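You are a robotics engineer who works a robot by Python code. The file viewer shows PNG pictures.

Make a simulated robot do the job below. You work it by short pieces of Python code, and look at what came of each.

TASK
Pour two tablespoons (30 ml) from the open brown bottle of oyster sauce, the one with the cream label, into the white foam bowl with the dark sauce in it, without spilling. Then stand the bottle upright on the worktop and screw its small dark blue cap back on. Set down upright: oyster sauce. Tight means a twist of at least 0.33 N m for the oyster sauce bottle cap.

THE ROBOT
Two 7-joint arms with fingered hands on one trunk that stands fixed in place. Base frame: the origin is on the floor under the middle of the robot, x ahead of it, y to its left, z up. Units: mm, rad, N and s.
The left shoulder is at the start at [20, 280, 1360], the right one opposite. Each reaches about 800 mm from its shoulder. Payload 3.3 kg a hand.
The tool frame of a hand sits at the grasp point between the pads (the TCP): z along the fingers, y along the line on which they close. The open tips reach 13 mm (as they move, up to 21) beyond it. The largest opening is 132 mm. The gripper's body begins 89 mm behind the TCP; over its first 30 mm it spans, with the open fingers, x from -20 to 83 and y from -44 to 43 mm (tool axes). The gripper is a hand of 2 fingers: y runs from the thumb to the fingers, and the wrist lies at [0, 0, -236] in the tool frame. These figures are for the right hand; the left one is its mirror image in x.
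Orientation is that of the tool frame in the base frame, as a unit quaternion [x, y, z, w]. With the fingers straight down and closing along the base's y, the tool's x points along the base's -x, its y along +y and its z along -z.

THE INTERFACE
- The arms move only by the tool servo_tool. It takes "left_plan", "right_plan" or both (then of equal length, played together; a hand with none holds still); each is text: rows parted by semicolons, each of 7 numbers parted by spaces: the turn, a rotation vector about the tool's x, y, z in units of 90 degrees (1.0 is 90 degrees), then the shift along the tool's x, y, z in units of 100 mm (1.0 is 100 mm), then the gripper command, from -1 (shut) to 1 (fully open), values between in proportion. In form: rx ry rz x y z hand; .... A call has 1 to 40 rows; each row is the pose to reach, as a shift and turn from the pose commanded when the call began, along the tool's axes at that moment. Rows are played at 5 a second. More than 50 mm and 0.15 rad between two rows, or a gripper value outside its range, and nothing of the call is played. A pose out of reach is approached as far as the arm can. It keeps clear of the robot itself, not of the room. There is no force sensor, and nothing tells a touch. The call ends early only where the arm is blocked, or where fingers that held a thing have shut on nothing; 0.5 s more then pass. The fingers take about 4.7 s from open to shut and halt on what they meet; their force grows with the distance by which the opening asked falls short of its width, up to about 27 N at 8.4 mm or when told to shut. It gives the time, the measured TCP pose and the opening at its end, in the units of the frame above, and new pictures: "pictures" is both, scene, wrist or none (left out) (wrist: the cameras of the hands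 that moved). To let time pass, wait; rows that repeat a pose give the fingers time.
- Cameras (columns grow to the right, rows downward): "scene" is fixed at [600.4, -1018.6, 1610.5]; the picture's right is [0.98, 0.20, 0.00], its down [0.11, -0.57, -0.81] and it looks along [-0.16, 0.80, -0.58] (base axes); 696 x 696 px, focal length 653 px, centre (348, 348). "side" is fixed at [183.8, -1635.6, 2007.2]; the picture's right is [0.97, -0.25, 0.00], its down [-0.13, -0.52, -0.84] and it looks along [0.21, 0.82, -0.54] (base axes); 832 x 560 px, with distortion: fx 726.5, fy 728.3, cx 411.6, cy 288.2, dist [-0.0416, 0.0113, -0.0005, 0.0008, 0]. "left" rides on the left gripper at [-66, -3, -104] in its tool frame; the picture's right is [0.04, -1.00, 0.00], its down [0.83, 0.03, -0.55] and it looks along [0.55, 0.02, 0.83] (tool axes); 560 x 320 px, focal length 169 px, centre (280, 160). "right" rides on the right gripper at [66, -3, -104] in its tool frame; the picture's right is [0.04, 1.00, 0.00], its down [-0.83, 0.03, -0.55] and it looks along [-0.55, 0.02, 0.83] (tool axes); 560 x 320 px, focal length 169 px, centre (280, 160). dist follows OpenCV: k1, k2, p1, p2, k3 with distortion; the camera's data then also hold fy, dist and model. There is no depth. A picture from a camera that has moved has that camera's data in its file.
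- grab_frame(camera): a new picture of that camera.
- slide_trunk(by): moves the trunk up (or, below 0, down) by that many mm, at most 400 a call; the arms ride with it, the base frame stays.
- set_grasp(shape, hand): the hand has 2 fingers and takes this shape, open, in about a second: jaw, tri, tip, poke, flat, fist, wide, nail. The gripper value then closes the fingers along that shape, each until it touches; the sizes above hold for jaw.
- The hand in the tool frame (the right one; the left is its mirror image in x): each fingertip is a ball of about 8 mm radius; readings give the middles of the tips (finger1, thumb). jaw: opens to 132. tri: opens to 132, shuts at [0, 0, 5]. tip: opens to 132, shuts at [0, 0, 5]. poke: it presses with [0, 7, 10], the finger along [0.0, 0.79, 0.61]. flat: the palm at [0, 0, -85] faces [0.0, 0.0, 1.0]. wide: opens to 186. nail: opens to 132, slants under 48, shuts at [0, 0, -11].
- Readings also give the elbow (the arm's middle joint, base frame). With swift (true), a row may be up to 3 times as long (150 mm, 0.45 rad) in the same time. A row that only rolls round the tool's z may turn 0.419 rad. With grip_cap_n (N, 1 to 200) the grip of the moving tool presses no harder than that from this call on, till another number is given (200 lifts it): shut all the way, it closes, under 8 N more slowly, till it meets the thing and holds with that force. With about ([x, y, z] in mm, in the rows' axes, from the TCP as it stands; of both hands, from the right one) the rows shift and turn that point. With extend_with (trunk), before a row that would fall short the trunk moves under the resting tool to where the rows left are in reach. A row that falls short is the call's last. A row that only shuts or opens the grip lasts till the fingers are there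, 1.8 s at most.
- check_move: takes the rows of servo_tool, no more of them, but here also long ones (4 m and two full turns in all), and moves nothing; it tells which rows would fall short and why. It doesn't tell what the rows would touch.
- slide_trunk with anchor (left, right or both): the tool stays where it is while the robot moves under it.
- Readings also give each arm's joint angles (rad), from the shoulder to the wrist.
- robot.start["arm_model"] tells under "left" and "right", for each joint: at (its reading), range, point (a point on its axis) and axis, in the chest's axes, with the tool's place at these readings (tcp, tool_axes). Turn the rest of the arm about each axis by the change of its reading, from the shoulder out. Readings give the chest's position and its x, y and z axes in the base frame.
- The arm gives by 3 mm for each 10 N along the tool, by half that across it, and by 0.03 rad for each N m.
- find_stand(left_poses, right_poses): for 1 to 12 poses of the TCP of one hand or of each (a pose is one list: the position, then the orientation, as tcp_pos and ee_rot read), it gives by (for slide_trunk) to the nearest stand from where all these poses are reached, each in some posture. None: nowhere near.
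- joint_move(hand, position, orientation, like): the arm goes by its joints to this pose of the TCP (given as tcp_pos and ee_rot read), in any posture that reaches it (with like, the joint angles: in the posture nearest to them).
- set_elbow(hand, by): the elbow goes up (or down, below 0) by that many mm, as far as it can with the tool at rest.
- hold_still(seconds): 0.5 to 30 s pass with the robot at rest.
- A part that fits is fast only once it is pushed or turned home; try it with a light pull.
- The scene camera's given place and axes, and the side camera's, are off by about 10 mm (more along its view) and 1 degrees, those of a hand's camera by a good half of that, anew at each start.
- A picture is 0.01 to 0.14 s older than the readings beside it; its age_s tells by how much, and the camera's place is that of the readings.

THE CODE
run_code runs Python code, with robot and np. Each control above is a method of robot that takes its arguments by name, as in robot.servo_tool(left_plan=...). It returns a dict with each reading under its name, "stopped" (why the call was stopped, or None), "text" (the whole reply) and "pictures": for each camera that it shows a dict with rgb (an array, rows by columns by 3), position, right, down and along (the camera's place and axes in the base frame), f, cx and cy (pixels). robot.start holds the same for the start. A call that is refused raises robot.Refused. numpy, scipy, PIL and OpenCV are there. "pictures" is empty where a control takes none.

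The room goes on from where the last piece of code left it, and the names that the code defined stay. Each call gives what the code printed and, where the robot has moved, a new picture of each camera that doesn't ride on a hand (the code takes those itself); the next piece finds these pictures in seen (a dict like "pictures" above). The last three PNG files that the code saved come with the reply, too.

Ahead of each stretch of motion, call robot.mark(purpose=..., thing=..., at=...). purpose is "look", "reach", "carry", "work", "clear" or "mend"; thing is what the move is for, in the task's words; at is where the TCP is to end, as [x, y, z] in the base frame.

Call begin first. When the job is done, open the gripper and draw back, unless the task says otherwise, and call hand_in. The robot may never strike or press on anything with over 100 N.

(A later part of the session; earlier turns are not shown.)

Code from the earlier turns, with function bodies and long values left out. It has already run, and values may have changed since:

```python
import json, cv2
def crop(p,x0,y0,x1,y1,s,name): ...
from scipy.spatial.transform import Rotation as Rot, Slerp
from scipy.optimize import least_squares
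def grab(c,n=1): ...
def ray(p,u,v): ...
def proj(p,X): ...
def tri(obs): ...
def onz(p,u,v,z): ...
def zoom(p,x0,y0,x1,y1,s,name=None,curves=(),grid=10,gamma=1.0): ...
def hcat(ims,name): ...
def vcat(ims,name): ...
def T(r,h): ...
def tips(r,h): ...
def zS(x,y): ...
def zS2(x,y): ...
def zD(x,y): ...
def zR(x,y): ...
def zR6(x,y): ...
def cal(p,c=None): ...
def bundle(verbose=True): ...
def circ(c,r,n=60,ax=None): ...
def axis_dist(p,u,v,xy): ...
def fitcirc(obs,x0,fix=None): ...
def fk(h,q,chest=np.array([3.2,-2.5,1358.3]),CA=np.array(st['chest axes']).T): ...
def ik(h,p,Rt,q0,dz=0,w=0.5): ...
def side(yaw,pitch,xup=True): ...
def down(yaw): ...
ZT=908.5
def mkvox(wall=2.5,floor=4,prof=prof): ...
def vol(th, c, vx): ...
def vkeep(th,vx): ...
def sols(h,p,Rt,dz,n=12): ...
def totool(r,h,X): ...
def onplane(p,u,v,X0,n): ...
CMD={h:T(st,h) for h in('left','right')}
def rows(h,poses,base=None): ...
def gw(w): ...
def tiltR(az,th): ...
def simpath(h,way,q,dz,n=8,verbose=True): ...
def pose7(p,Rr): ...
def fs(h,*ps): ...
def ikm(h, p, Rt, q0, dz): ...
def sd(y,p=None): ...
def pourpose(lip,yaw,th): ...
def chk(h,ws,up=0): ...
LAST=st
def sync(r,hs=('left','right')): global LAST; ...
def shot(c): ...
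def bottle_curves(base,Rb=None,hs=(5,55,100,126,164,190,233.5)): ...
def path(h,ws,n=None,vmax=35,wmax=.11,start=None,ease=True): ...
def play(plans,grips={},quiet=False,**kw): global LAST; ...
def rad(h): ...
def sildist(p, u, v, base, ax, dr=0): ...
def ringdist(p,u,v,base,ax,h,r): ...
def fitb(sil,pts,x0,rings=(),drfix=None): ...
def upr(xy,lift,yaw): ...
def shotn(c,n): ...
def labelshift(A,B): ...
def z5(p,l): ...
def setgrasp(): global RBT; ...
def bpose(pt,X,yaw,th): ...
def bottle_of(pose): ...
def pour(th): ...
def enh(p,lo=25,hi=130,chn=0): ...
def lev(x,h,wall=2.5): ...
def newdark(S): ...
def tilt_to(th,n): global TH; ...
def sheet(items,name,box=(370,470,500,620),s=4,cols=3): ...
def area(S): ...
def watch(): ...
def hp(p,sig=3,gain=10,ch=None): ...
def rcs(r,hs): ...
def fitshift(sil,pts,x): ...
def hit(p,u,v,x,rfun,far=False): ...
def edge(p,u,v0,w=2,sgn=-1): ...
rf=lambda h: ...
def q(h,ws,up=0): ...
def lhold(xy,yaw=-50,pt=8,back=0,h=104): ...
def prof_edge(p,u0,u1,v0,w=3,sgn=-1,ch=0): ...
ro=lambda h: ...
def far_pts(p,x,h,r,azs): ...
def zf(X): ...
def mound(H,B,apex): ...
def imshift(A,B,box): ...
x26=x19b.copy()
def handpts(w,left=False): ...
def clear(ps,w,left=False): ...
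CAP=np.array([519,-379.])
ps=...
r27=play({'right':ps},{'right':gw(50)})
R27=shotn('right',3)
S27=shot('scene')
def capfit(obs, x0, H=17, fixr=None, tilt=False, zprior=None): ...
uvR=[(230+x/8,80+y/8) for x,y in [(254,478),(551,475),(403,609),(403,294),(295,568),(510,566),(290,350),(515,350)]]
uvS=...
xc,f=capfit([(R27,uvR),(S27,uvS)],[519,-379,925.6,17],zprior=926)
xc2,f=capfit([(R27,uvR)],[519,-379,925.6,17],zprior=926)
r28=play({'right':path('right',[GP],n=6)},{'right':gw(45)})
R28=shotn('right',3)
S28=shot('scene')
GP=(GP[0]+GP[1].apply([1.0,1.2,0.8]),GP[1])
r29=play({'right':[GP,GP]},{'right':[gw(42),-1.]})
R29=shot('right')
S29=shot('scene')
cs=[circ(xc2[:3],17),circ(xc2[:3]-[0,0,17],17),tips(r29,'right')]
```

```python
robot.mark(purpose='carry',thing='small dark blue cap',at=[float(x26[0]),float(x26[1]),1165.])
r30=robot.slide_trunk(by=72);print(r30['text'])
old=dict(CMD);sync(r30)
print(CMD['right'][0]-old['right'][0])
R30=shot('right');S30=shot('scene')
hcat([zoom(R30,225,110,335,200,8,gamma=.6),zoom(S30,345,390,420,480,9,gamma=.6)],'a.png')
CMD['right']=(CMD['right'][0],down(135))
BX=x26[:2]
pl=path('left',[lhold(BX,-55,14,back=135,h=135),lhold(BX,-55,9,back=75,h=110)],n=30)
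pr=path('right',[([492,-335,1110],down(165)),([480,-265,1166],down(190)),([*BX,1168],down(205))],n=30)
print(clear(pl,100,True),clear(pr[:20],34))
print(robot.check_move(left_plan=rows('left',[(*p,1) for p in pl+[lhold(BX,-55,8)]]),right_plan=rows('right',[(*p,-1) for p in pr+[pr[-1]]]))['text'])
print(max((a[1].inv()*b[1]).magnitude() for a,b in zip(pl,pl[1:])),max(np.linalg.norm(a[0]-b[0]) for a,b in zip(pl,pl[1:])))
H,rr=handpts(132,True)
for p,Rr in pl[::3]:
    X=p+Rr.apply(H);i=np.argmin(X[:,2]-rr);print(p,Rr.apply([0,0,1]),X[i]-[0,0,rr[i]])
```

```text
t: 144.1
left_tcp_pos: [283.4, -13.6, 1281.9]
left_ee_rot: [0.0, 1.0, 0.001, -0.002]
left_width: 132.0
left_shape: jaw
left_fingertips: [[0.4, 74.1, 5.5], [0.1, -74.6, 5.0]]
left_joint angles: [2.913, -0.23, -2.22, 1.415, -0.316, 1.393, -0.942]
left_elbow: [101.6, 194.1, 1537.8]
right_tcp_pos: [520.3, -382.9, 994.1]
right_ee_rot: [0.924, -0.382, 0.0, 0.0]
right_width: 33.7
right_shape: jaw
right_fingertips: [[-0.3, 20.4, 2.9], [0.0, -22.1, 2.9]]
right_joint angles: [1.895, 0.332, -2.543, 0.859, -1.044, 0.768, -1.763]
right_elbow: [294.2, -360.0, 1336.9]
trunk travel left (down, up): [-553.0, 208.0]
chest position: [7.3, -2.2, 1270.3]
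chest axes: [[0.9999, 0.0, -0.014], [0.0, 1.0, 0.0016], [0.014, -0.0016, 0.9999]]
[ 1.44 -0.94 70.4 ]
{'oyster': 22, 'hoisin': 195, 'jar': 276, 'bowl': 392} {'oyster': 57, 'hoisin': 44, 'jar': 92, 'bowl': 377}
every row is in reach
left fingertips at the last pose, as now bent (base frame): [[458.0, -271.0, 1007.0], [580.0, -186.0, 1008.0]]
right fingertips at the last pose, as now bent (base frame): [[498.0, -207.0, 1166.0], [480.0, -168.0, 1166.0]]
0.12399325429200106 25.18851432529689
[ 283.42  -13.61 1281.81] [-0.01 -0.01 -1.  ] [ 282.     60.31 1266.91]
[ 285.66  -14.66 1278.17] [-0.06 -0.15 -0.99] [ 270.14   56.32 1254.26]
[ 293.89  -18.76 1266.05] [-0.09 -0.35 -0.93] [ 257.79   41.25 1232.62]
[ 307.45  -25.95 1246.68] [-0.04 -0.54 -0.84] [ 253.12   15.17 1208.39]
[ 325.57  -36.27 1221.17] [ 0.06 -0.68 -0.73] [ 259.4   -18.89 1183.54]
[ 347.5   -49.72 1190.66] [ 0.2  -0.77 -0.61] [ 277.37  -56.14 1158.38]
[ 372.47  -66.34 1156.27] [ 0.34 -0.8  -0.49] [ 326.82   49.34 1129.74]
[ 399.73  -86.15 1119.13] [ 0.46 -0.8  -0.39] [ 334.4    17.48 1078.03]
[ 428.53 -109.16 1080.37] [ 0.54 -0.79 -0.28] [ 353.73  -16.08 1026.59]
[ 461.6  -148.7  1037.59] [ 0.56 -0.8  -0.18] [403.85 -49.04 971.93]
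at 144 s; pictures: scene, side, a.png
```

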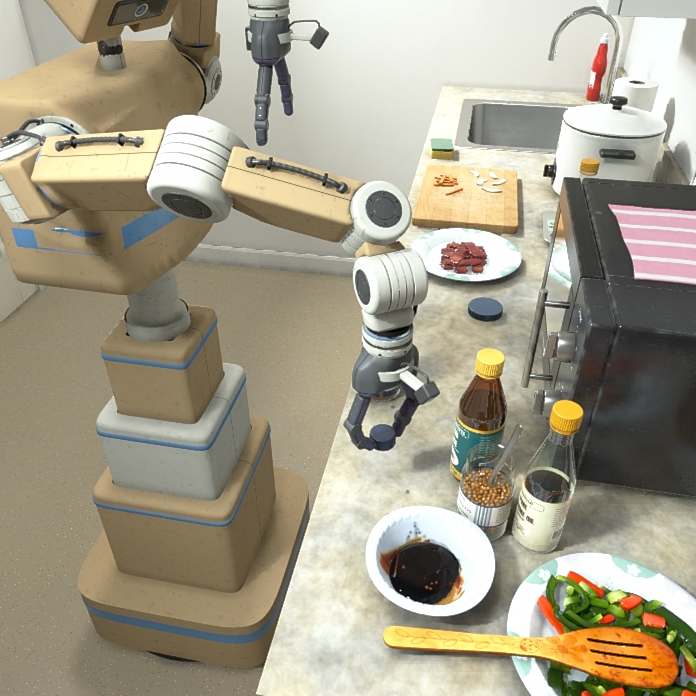

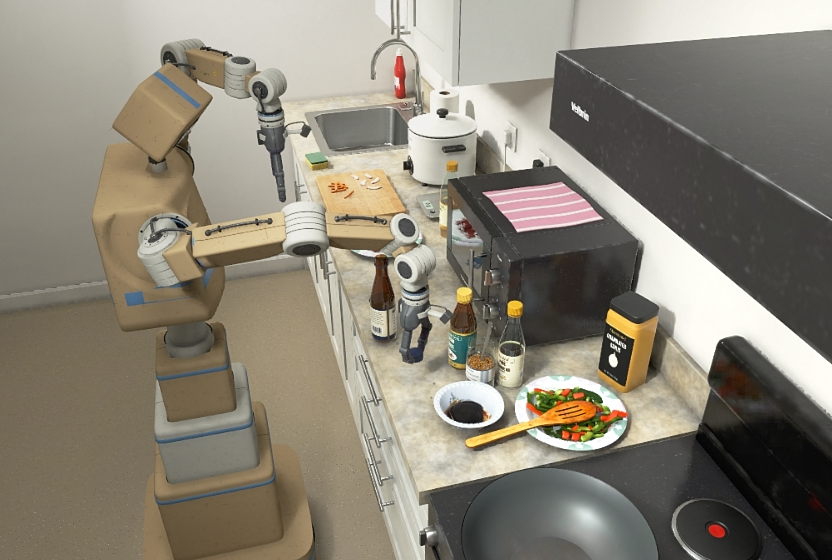

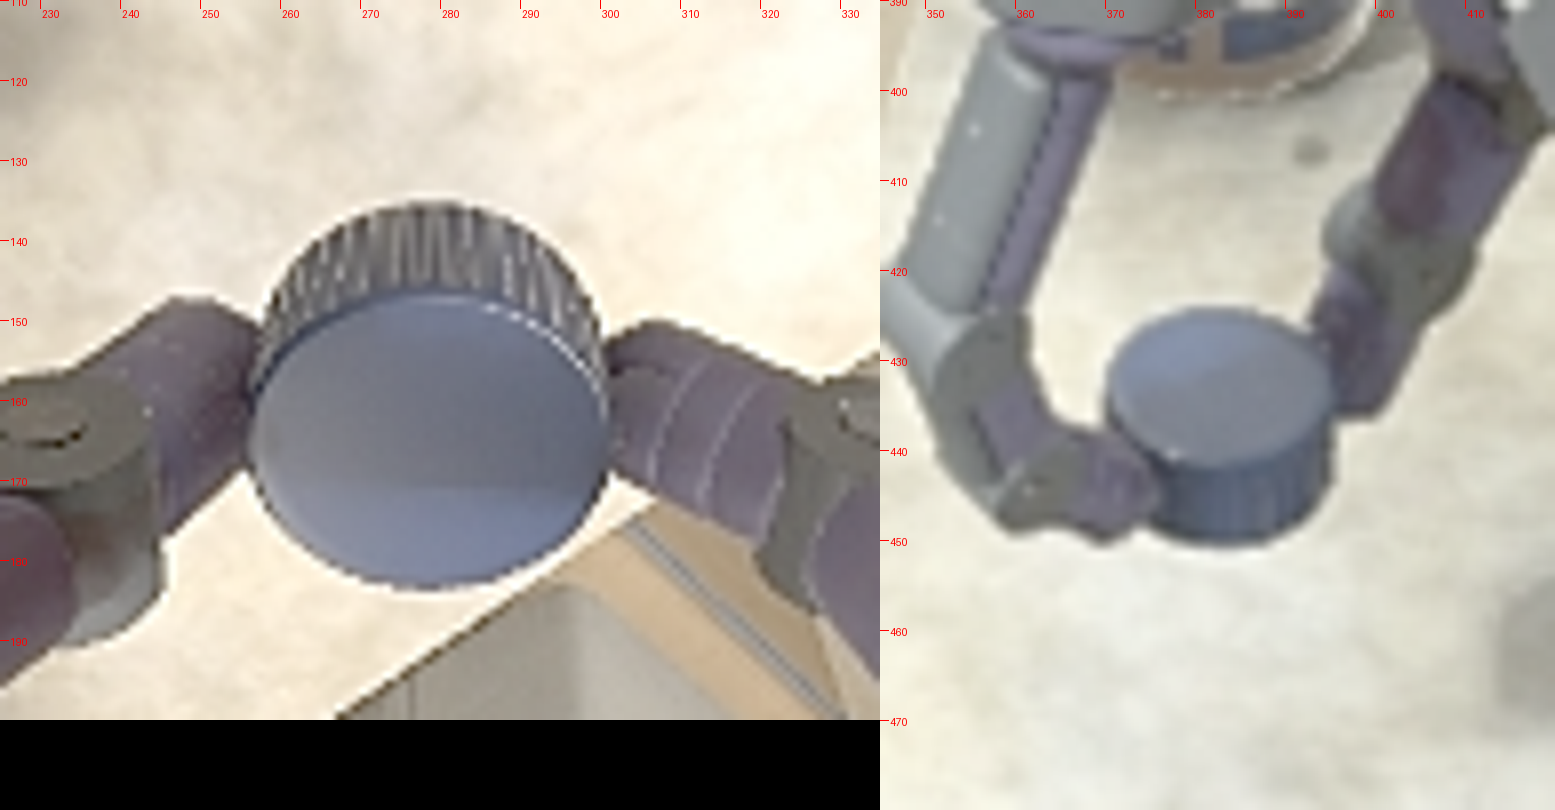

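```python
robot.mark(purpose='carry',thing='small dark blue cap',at=[float(BX[0]),float(BX[1]),1168.])
r31=play({'left':pl,'right':pr},{'left':gw(96)})
R31=shotn('right',3);L31=shotn('left',3);S31=shotn('scene',3);D31=shotn('side',3)
cs=bottle_curves(x26[:3],None,(0,105.5,215,233.5))
zoom(cal(L31),0,0,560,320,3,'a.png',cs+[tips(r31,'left')],grid=20)
hcat([zoom(cal(R31),215,85,345,200,6,None,cs,gamma=.6),zoom(cal(S31),355,225,415,295,8,None,cs,gamma=.6),zoom(cal(D31),362,230,402,275,10,None,cs,gamma=.6)],'b.png')
print(r31['text'])
```

```text
t 151.1 left [ 470.7 -165.6 1025.9] err [-2.63  0.88  3.02] deg [ 0.25  0.02 -0.1 ] w 94.4 [[0.3, 56.1, 4.8], [0.6, -56.8, 5.6]] [ 1.33  0.01 -2.13  1.45  0.51 -0.51 -0.14]
t 151.1 right [ 489.2 -187.8 1169. ] err [0.01 1.33 1.  ] deg [-0.02  0.11  0.07] w 33.0 [[-0.3, 20.4, 2.9], [0.0, -22.1, 2.9]] [ 2.29 -0.09 -2.55  0.95 -1.18  1.15 -2.68]
t: 151.1
left_tcp_pos: [470.7, -165.6, 1025.9]
left_ee_rot: [0.675, -0.353, 0.575, 0.299]
left_width: 94.4
left_shape: jaw
left_fingertips: [[0.3, 56.1, 4.8], [0.6, -56.8, 5.6]]
left_joint angles: [1.326, 0.014, -2.128, 1.452, 0.506, -0.511, -0.138]
left_elbow: [302.2, 259.7, 1185.8]
right_tcp_pos: [489.2, -187.8, 1169.0]
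right_ee_rot: [0.976, 0.217, -0.001, 0.0]
right_width: 33.0
right_shape: jaw
right_fingertips: [[-0.3, 20.4, 2.9], [0.0, -22.1, 2.9]]
right_joint angles: [2.292, -0.086, -2.548, 0.948, -1.176, 1.147, -2.683]
right_elbow: [253.1, -241.7, 1440.7]
left joints allow a turn about the tool's z of: [3.316, -4.014]
right joints allow a turn about the tool's z of: [5.934, -0.349]
trunk travel left (down, up): [-553.0, 208.0]
chest position: [7.3, -0.6, 1271.8]
chest axes: [[0.9999, 0.0, -0.0145], [0.0, 1.0, 0.0003], [0.0145, -0.0003, 0.9999]]
at 151 s; pictures: scene, side, a.png, b.png
```

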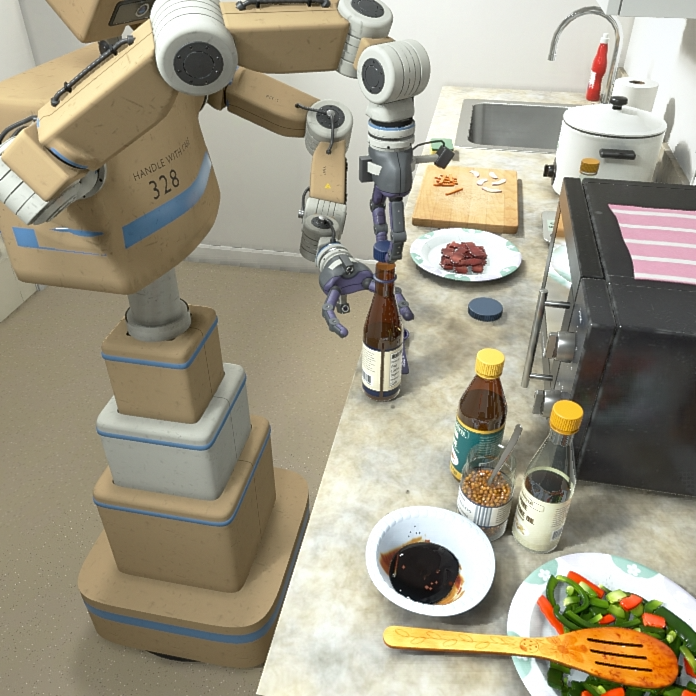

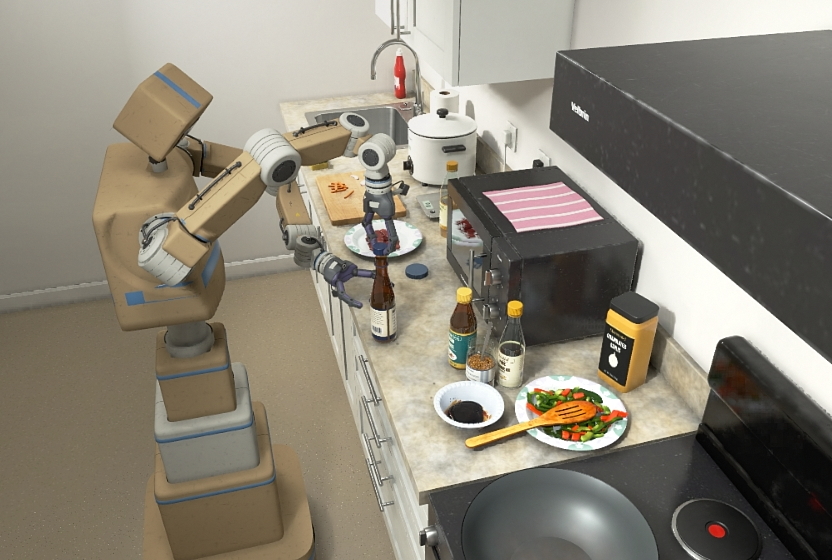

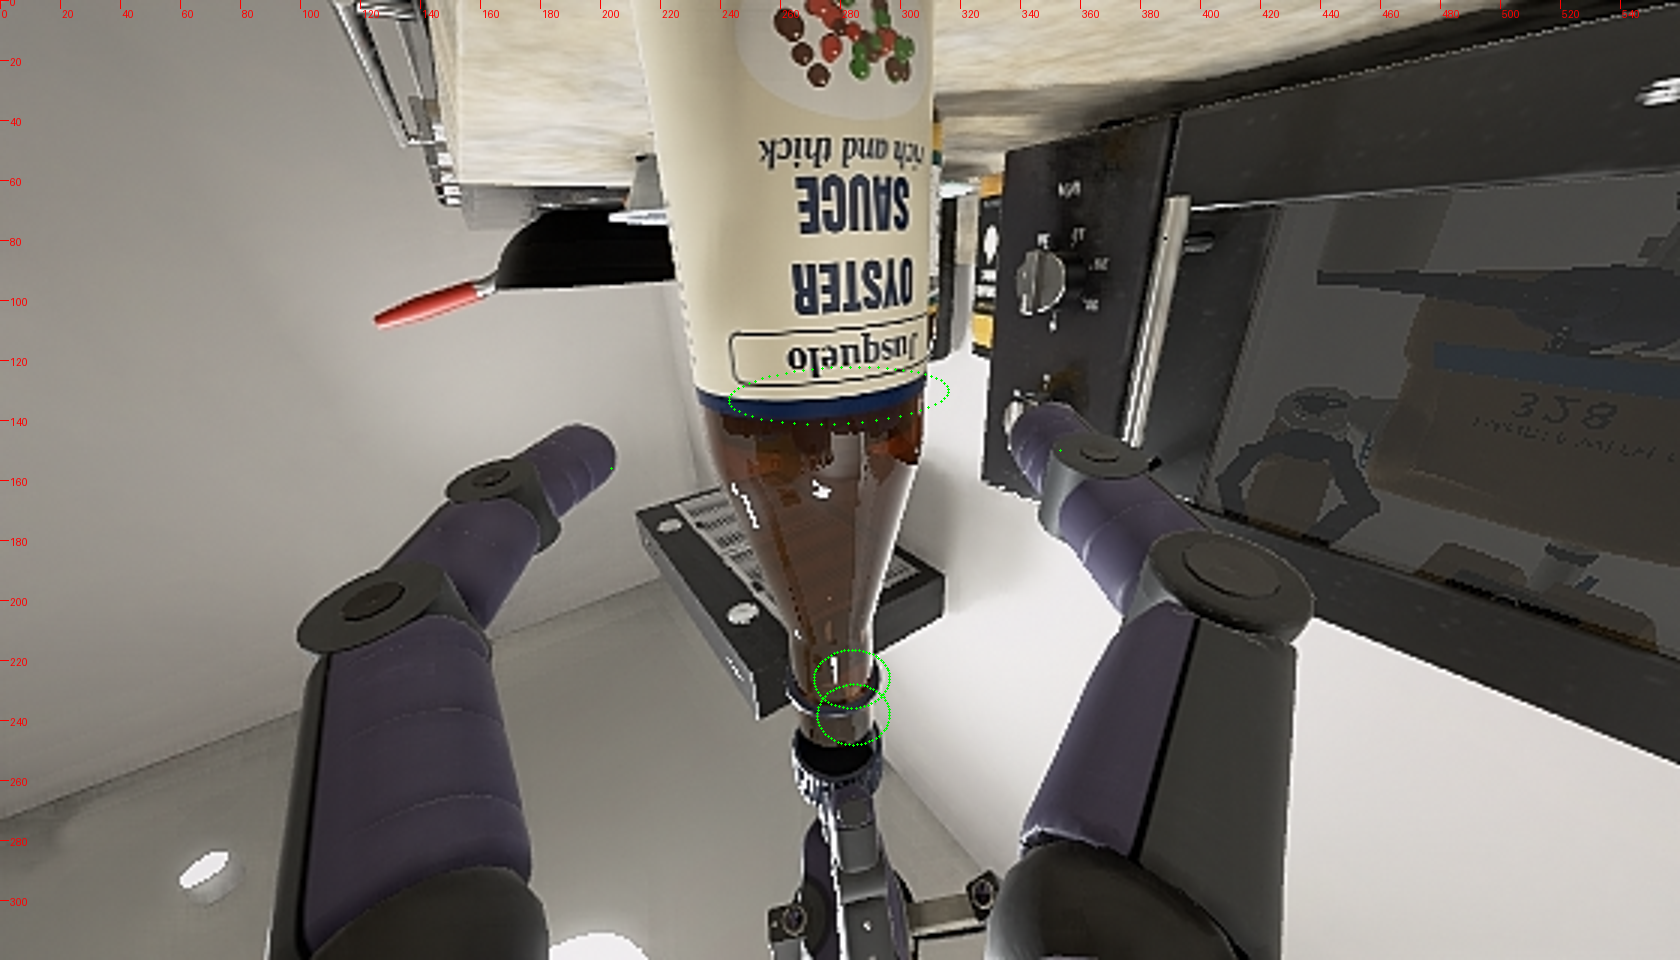

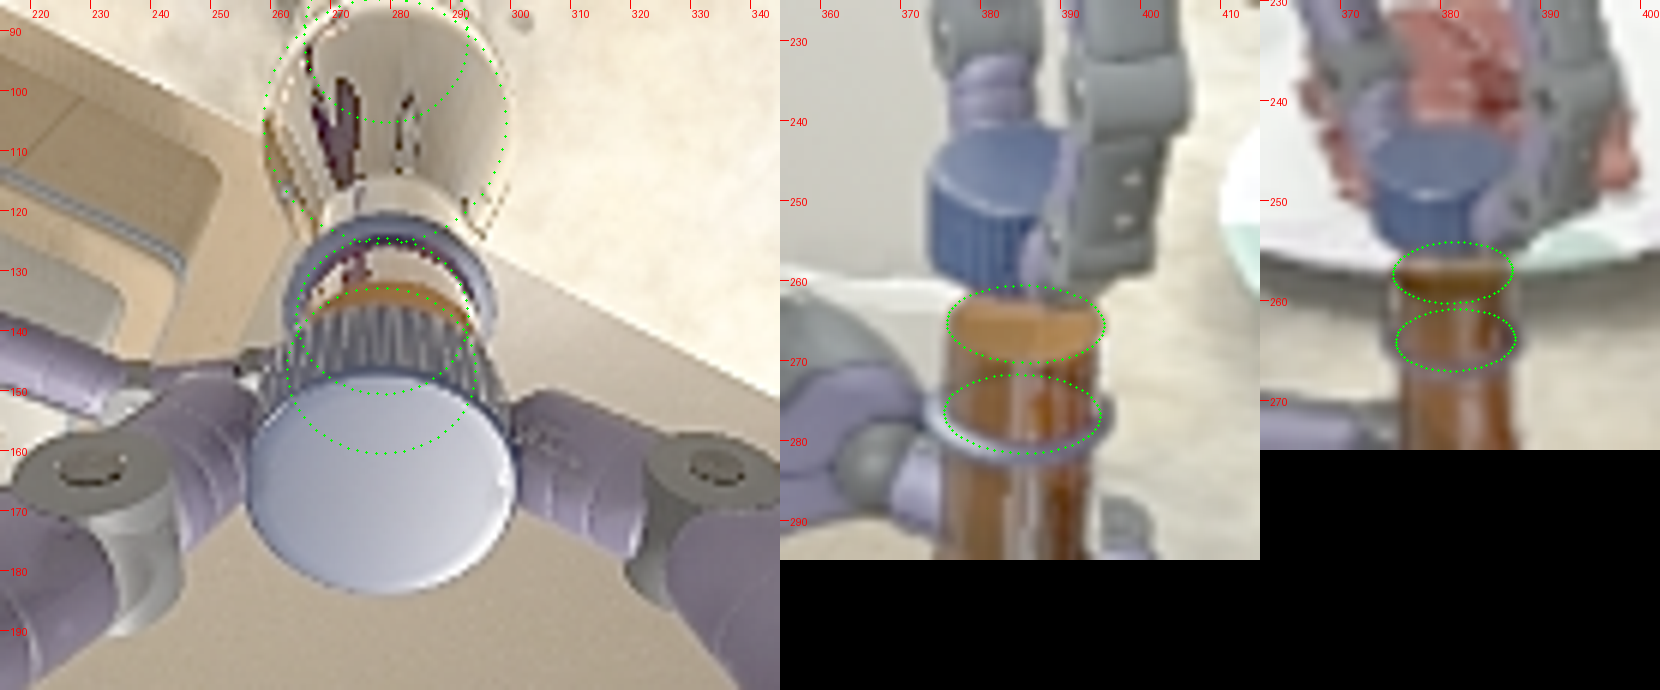

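```python
LH=lhold(BX,-55,8,back=-2,h=102);LH=(LH[0]+LH[1].apply([0,.8,0])+np.array([2.0,-.7,-2.0]),LH[1])
ps=path('left',[LH],n=8)
c=chk('left',ps);assert 'every row' in c['text']
robot.mark(purpose='reach',thing='oyster sauce bottle',at=list(map(float,LH[0])))
r32=play({'left':ps},{'left':[gw(96)]*5+[gw(72)]*3},pictures='wrist');L32=r32['pictures']['left']
print(totool(r32,'left',np.array([*BX,ZT+102])))
assert not r32['stopped']
r33=play({'left':[LH]*2},{'left':-1.})
R33=shotn('right',3);L33=shotn('left',2);S33=shotn('scene',3);D33=shotn('side',3)
vcat([zoom(L32,0,0,560,320,2,grid=20),zoom(L33,0,0,560,320,2,grid=20)],'a.png')
hcat([zoom(cal(R33),240,105,320,190,9,None,cs,gamma=.6),zoom(cal(S33),360,230,410,295,10,None,cs,gamma=.6),zoom(cal(D33),365,232,398,272,13,None,cs,gamma=.6)],'b.png')
print(T(r33,'right')[0])
```

```text
every row is in reach
left fingertips at the last pose, as now bent (base frame): [[475.0, -264.0, 1003.0], [568.0, -199.0, 1003.0]]
t 153.8 left [ 516.7 -227.9 1004. ] err [-1.67  2.14  2.32] deg [ 0.34  0.06 -0.18] w 71.6 [[0.0, 43.5, 6.2], [0.3, -44.1, 4.9]] [ 1.18 -0.26 -2.06  0.85  0.41 -0.23 -0.03]
[ -0.44   0.43 -47.97]
t 156.6 left [ 516.3 -228.6 1003.5] err [-2.07  1.44  1.82] deg [ 0.23 -0.16 -0.  ] w 8.7 [[-0.2, 4.5, -0.3], [-0.1, -6.9, 2.3]] [ 1.18 -0.27 -2.06  0.84  0.41 -0.23 -0.03]
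[ 489.9 -189.8 1168.6]
at 157 s; pictures: scene, side, a.png, b.png
```

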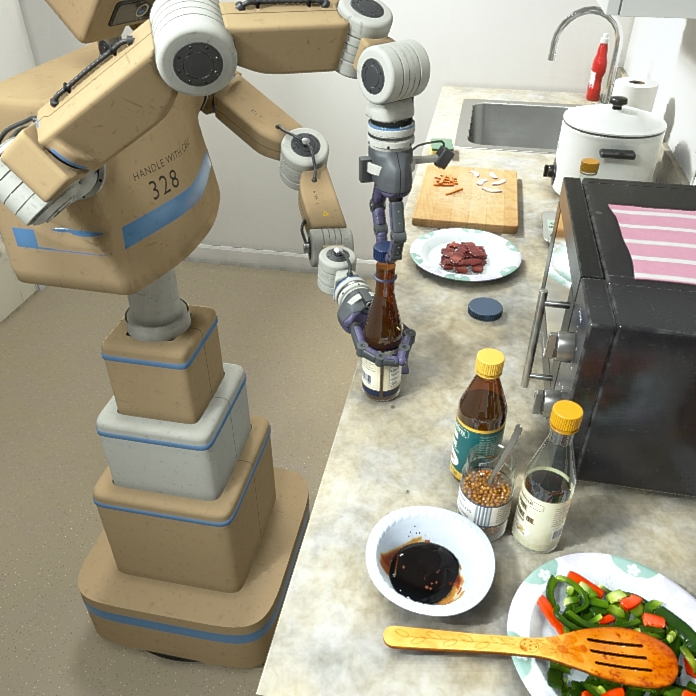

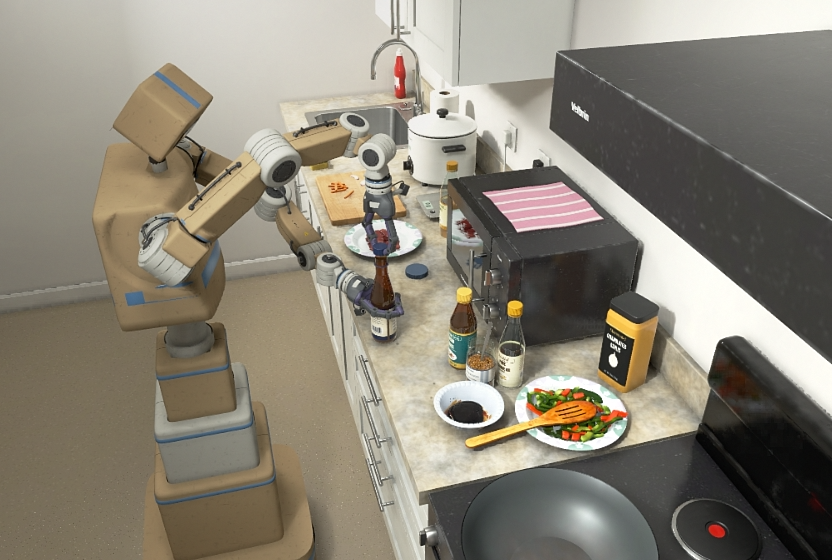

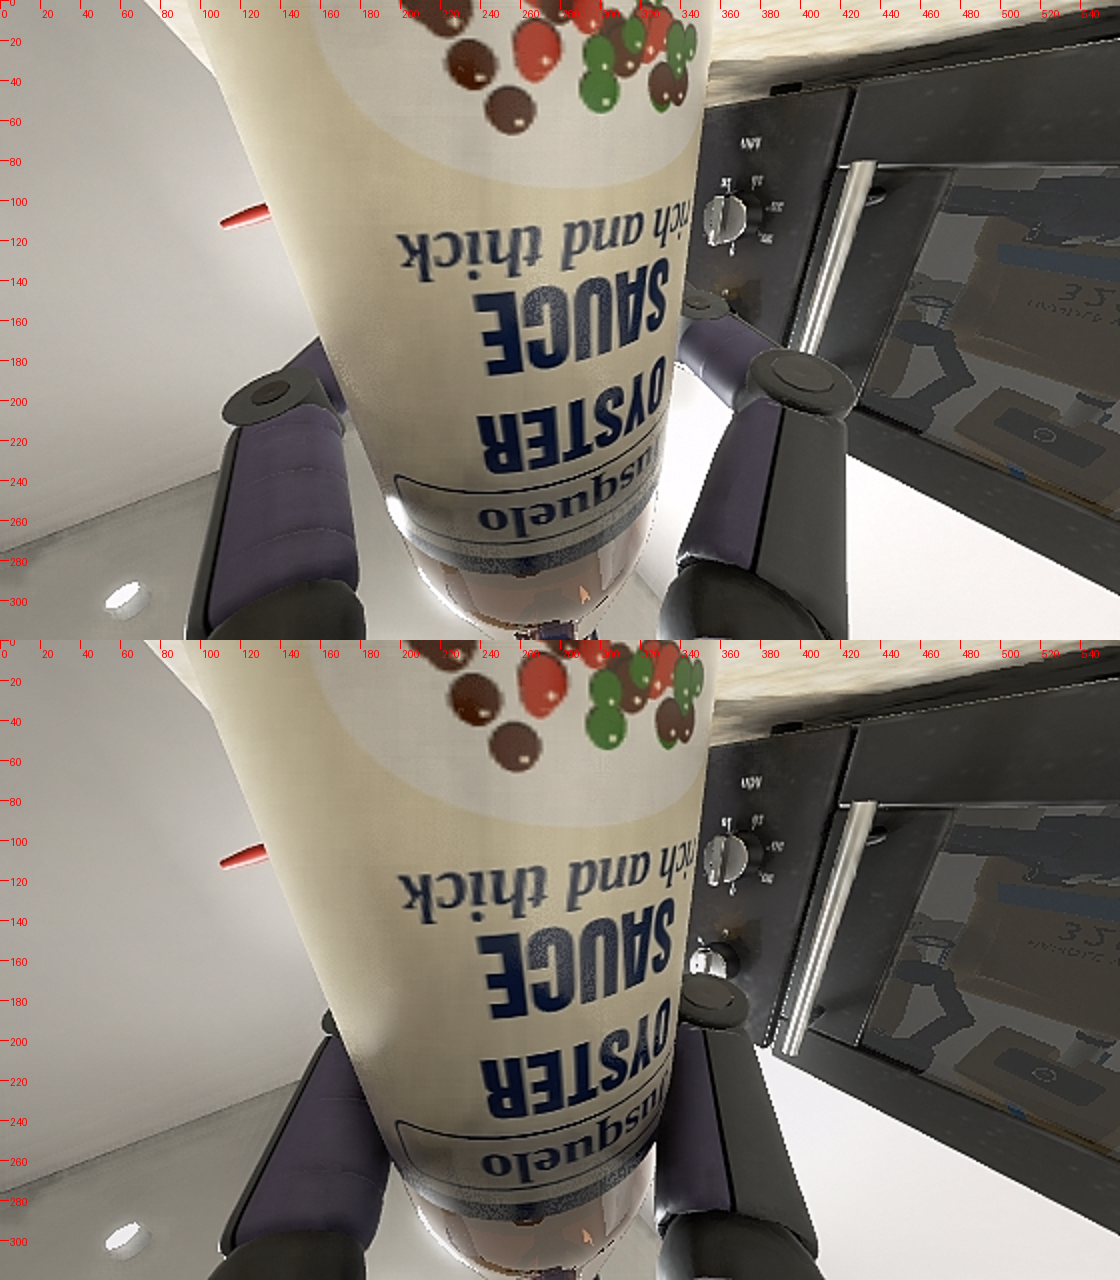

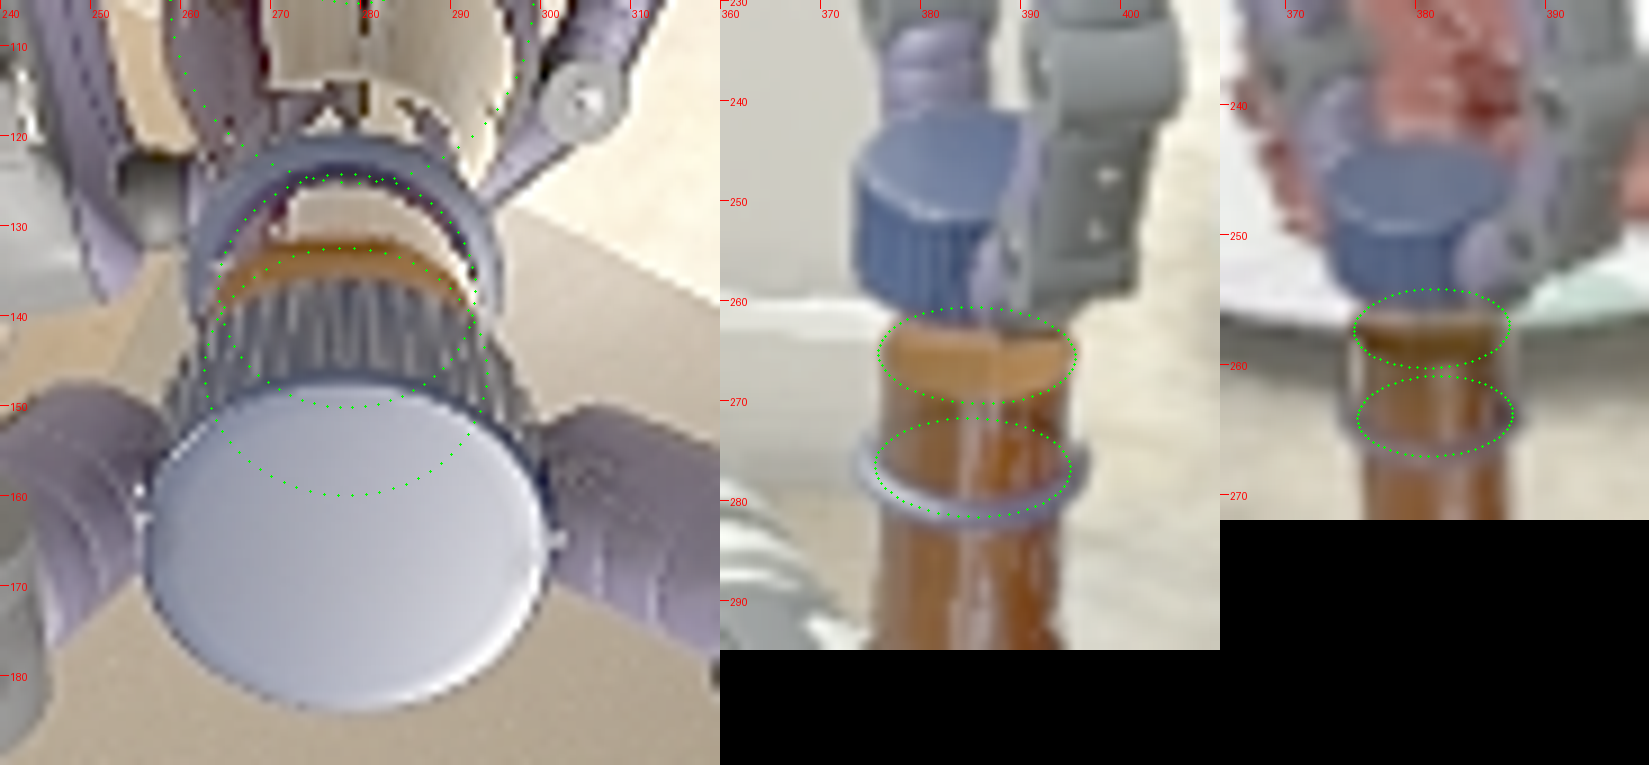

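```python
zr=lambda l:[(240+x/9,105+y/9) for x,y in l]
zs=lambda l:[(360+(x-720)/10,230+y/10) for x,y in l]
zd=lambda l:[(365+(x-1220)/13,232+y/13) for x,y in l]
cR=zr([(142,550),(552,550),(347,714),(347,276),(200,665),(495,665),(215,330),(480,330)])
cS=zs([(853,180),(853,260),(970,105),(950,325),(880,130),(885,303)])
cD=zd([(1325,190),(1512,185),(1420,140),(1327,260),(1420,313)])
xcap,f=capfit([(R33,cR),(S33,cS),(D33,cD)],[489,-189,1171,17.2]);print('cap',xcap,f)
xcapR,f=capfit([(R33,cR)],[489,-189,1171,17.2],zprior=1171.7,tilt=True);print('capR',xcapR,np.degrees(xcapR[4:]),totool(r33,'right',xcapR[:3]))
def ringfit(obs,x0,r,zp=None):
    def res(x):
        out=[]
        for p,uv in obs:
            hull=cv2.convexHull(proj(cal(p),circ(x,r,120)).astype(np.float32));out+=[cv2.pointPolygonTest(hull,(float(u),float(v)),True) for u,v in uv]
        if zp:out.append(x[2]-zp)
        return np.array(out)
    jac=lambda x:np.array([(res(x+d)-res(x-d))/.1 for d in np.eye(3)*.05]).T
    s=least_squares(res,x0,jac);return s.x,s.fun
mR=zr([(347,236),(222,292),(470,298),(275,252),(420,256)])
mS=zs([(880,355),(1072,355),(976,402),(910,388),(1040,390)])
xm,f=ringfit([(R33,mR),(S33,mS)],[489,-189,1142.3],14.1);print('mouth',xm,f)
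xm2,f=ringfit([(R33,mR)],[489,-189,1142.3],14.1,1142.3);print('mouthR',xm2,f,totool(r33,'right',xm2))
xr,f=ringfit([(R33,zr([(347,133),(188,280),(503,285),(232,178),(462,180)])),(S33,zs([(856,462),(1090,465)]))],[489,-189,1124],17.1,1124.3);print('ring',xr,f)
xcS,f=capfit([(S33,cS),(D33,cD)],[489,-189,1171,17.2],fixr=17.2,zprior=1171.7);print('capS',xcS)
xmS,f=ringfit([(S33,mS)],[489,-189,1142.3],14.1,1142.3);print('mouthS',xmS)
print(CMD['right'][0])
```

```text
cap [ 488.92 -189.46 1173.09   17.45   -0.      0.  ] [ 0.61  0.23  0.04 -0.8   0.08 -0.13  0.16 -0.06 -0.44 -0.25 -0.32  0.28 -0.26  0.38 -0.25  0.81  0.33 -0.34 -0.04 -0.    0.  ]
capR [ 489.56 -189.26 1171.72   17.61   -0.05    0.1 ] [-3.05  5.77] [-0.08 -0.63 -3.12]
mouth [ 489.82 -188.38 1141.77] [-0.15 -0.24 -0.64  0.02 -0.22 -0.39  0.83  0.24 -0.04  0.63]
mouthR [ 490.33 -188.37 1142.33] [ 0.1  -0.28 -0.28  0.12  0.12  0.03] [ 0.99 -1.12 26.27]
ring [ 490.14 -188.37 1123.93] [-0.44 -0.1  -0.22 -0.21 -0.44 -0.63  0.82 -0.37]
capS [ 487.95 -186.62 1171.82   17.2     0.      0.  ]
mouthS [ 488.85 -188.51 1142.29]
[ 489.19 -189.13 1168.  ]
at 157 s; pictures: none, as the robot has not moved
```

```python
CT=np.array([0.2,-0.55,0]);AX=np.array([490.1,-188.4,0])+down(205).apply(CT)
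def cappose(z,yaw): return AX+[0,0,z]-down(yaw).apply(CT),down(yaw)
robot.mark(purpose='carry',thing='small dark blue cap',at=[float(AX[0]),float(AX[1]),1145.])
SN=[]
def capshift(Rp): return imshift(R33,Rp,(250,150,308,190))
for zs_ in([1166,1162,1158,1155,1152.5],[1150,1148],[1146,1145]):
    r=play({'right':[cappose(z,205) for z in zs_]},pictures='both');SN.append(r)
    if r['stopped'] or r['right_tcp_pos'][2]-zs_[-1]>2.2:break
vcat([hcat([zoom(r['pictures']['right'],240,115,320,190,6,gamma=.6) for r in SN],None),hcat([zoom(r['pictures']['scene'],361,235,409,295,10,gamma=.6) for r in SN],None)],'a.png')
```

```text
t 157.9 right [ 490.2 -188.4 1155.6] err [0.1 0.  3.1] deg [-0.   -0.    0.07] w 33.1 [[-0.3, 20.4, 2.9], [0.0, -22.1, 2.9]] [ 2.27 -0.06 -2.5   0.98 -1.18  1.08 -2.66]
at 158 s; pictures: scene, side, a.png
```

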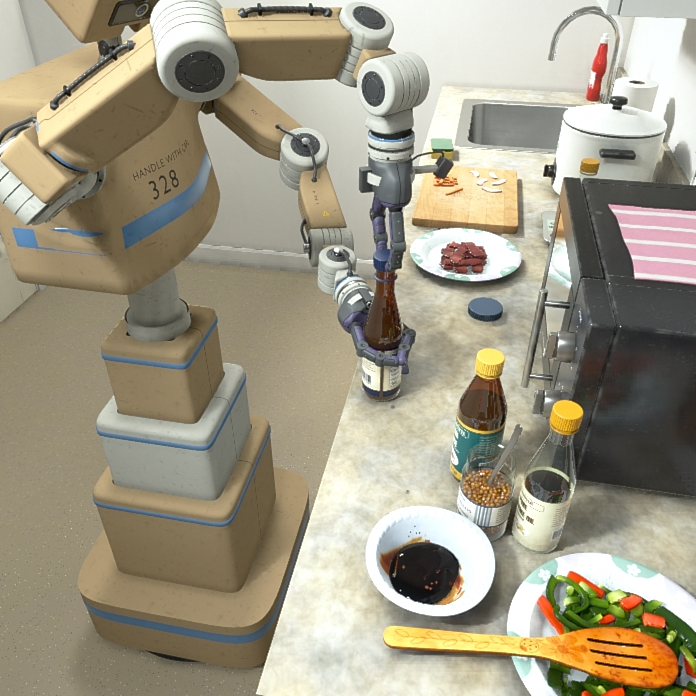

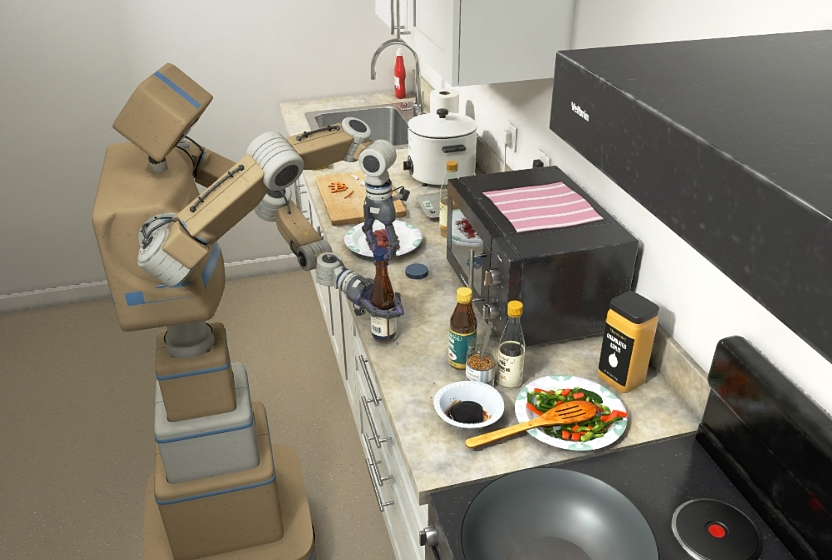

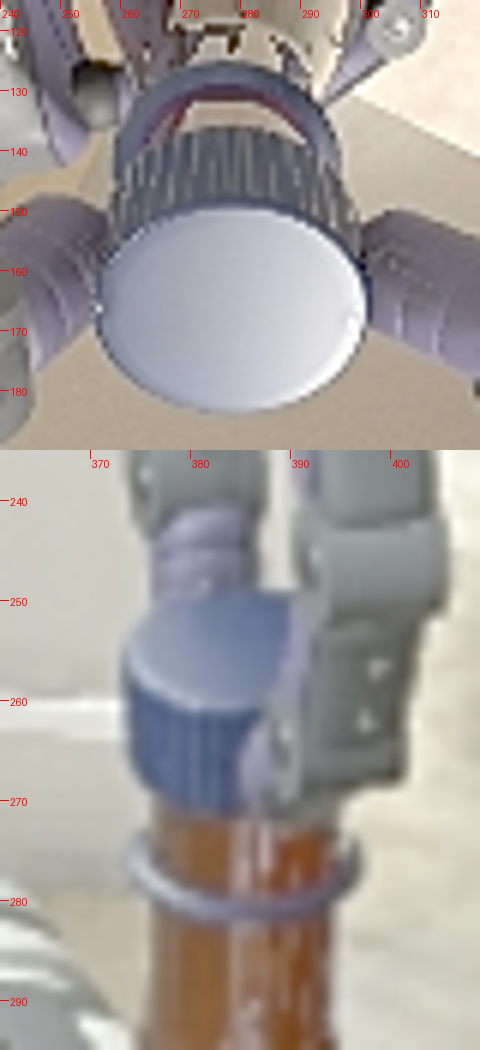

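```python
r34=LAST;R34=shotn('right',4);S34=shotn('scene',4);D34=shotn('side',4);L34=shot('left')
hcat([zoom(R30,250,120,310,190,9,gamma=.6),zoom(R33,250,120,310,190,9,gamma=.6),zoom(R34,250,120,310,190,9,gamma=.6)],'a.png')
axl=np.array([[488.85,-188.5,z] for z in np.arange(1090,1175,2.)])
cs=[axl+[17.2*np.cos(a),17.2*np.sin(a),0] for a in np.radians([8,188])];cd=[axl+[17.2*np.cos(a),17.2*np.sin(a),0] for a in np.radians([-12,168])]
hcat([zoom(cal(S34),365,240,405,295,15,None,cs,gamma=.6),zoom(cal(D34),368,240,395,275,22,None,cd,gamma=.6)],'b.png')
zoom(L31,250,210,310,290,10,'c.png',gamma=.5)
```

```text
at 158 s; pictures: a.png, b.png, c.png
```

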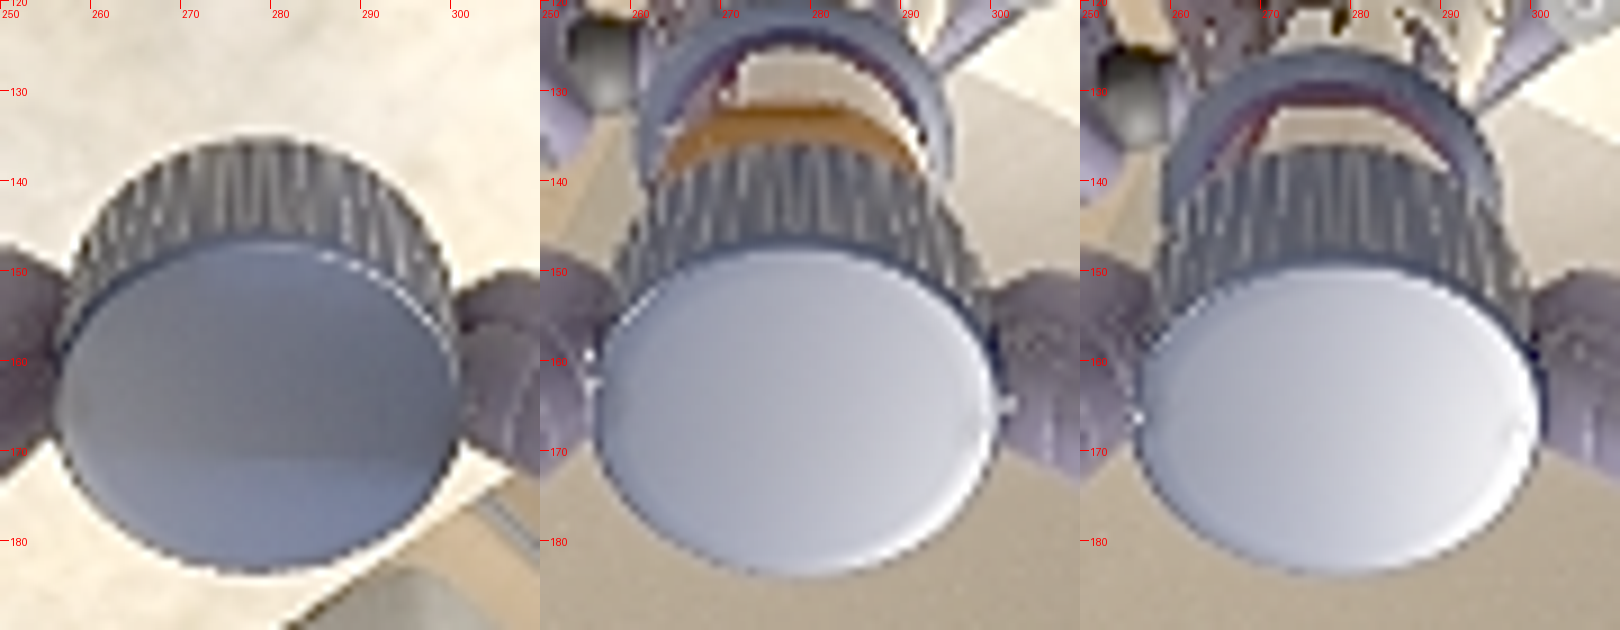

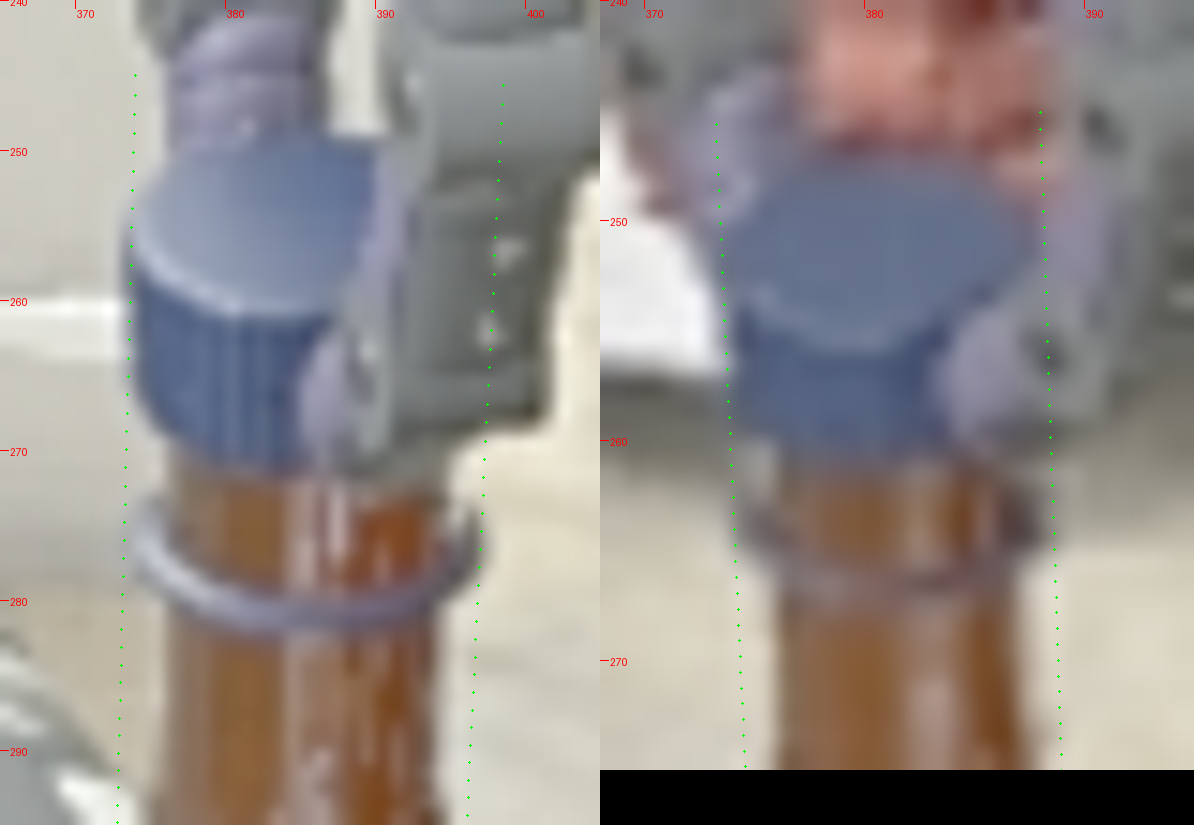

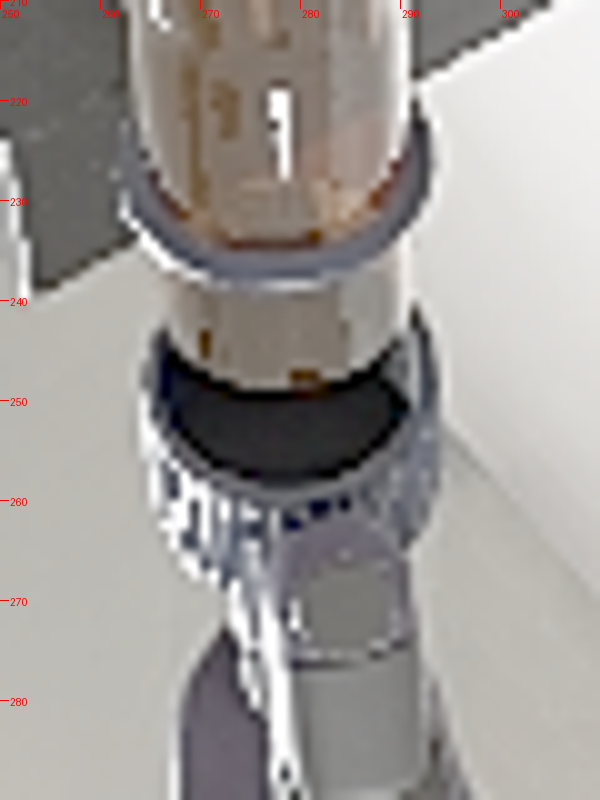

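```python
def capfit2(obs,tops,x0,r,H,fix=None):
    def res(x):
        ax=Rot.from_rotvec([x[3],x[4],0]);out=[]
        for p,uv in obs:
            hull=cv2.convexHull(proj(cal(p),np.vstack([circ(x[:3]+ax.apply([0,0,-1]),r,120,ax),circ(x[:3],r-1,120,ax),circ(x[:3]+ax.apply([0,0,-H]),r,120,ax)])).astype(np.float32))
            out+=[cv2.pointPolygonTest(hull,(float(u),float(v)),True) for u,v in uv]
        for p,uv in tops:
            hull=cv2.convexHull(proj(cal(p),circ(x[:3]+ax.apply([0,0,-.2]),r-.6,120,ax)).astype(np.float32));out+=[cv2.pointPolygonTest(hull,(float(u),float(v)),True) for u,v in uv]
        if fix:out.append(x[2]-fix)
        return np.array(out)
    st_=np.array([.05,.05,.05,.002,.002]);jac=lambda x:np.array([(res(x+d)-res(x-d))/(2*d.sum()) for d in np.diag(st_)]).T
    s=least_squares(res,np.r_[x0,0,0],jac);return s.x,s.fun
za=lambda k,l:[(250+(x-540*k)/9,120+y/9) for x,y in l]
zs=lambda l:[(365+x/15,240+y/15) for x,y in l]
for nm,Rp,rr,k,o,t in[('30',R30,r30,0,[(54,420),(463,420),(259,577),(259,135)],[(259,239)]),('33',R33,r33,1,[(593,420),(1002,420),(798,579),(798,141)],[(798,244)]),('34',R34,r34,2,[(1134,420),(1545,420),(1338,578),(1338,142)],[(1338,260)])]:
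    p0=T(rr,'right')[0];x,f=capfit2([(Rp,za(k,o))],[(Rp,za(k,t))],p0+[0,0,3.3],17.3,17.5,fix=p0[2]+3.3)
    ax=Rot.from_rotvec([x[3],x[4],0]);print(nm,'top',totool(rr,'right',x[:3]),'bot',totool(rr,'right',x[:3]+ax.apply([0,0,-17.5])),f)
x,f=capfit2([(R34,za(2,[(1134,420),(1545,420),(1338,578),(1338,142),(1200,185),(1475,185)])),(S34,zs([(123,240),(133,375),(330,133),(270,476),(175,440)]))],[(R34,za(2,[(1338,260)])),(S34,zs([(280,316),(170,275)]))],[489,-188,1159],17.3,17.5)
ax=Rot.from_rotvec([x[3],x[4],0]);print('top',totool(r34,'right',x[:3]),'bot',totool(r34,'right',x[:3]+ax.apply([0,0,-17.5])),np.degrees(x[3:]),f)
xr,f=ringfit([(R34,za(2,[(1332,43),(1161,200),(1503,205),(1210,95),(1455,97)])),(S34,zs([(128,540),(481,545)]))],[489,-189,1124],17.0,1124.3);print('ring',xr,totool(r34,'right',xr),f)
```

```text
30 top [ 1.42  3.93 -3.48] bot [-0.77 -5.71 10.96] [-0.26 -0.24 -0.1  -0.22  0.    0.18]
33 top [-0.79 -0.47 -3.52] bot [-1.35 -0.72 13.97] [-0.03 -0.01 -0.54 -0.56  0.12  0.22]
34 top [-0.42 -0.07 -3.43] bot [ 0.4   2.04 13.92] [ 0.04 -0.02 -0.31 -0.36  0.11  0.13]
top [-0.47  0.4  -3.37] bot [ 0.41 -0.15 14.1 ] [ 2.86 -1.85] [ 0.44  0.1  -0.47 -0.26 -0.63 -0.82 -1.26 -0.77 -0.38  0.17  0.08 -0.02  0.18  0.04]
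ring [ 490.97 -187.13 1123.5 ] [ 1.23 -0.82 32.1 ] [-1.1  -0.22 -0.52 -0.22 -0.48 -1.47  1.34 -0.8 ]
at 158 s; pictures: none, as the robot has not moved
```

```python
AX=AX+down(205).apply([1.3,-.3,0]);AX=AX+down(205).apply(np.array([-.2,-.55,0])-CT);CT=np.array([-.2,-.55,0])
SN=[]
for zs_ in([1155.7,1155,1153,1151],[1149,1147.5],[1146,1145]):
    r=play({'right':[cappose(z,205) for z in zs_]},pictures='both');SN.append(r)
    if r['stopped'] or r['right_tcp_pos'][2]-zs_[-1]>2.2:break
vcat([hcat([zoom(r['pictures']['right'],240,115,320,190,6,gamma=.6) for r in SN],None),hcat([zoom(r['pictures']['scene'],361,235,409,295,10,gamma=.6) for r in SN],None)],'a.png')
```

```text
t 159.7 right [ 491.6 -186.9 1152.3] err [0.45 0.68 1.3 ] deg [-0.02  0.11  0.07] w 33.1 [[-0.3, 20.4, 2.9], [0.0, -22.1, 2.9]] [ 2.26 -0.07 -2.5   0.97 -1.17  1.08 -2.65]
t 160.9 right [ 491.4 -186.9 1148.4] err [0.25 0.68 0.9 ] deg [-0.02  0.11  0.07] w 33.1 [[-0.3, 20.4, 2.9], [0.0, -22.1, 2.9]] [ 2.26 -0.05 -2.48  0.99 -1.17  1.06 -2.65]
t 161.6 right [ 492.  -187.5 1145.8] err [0.85 0.08 0.8 ] deg [-0.02  0.11  0.07] w 32.4 [[-0.3, 20.4, 2.9], [0.0, -23.8, 3.8]] [ 2.25 -0.05 -2.48  1.   -1.17  1.04 -2.64]
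at 162 s; pictures: scene, side, a.png
```

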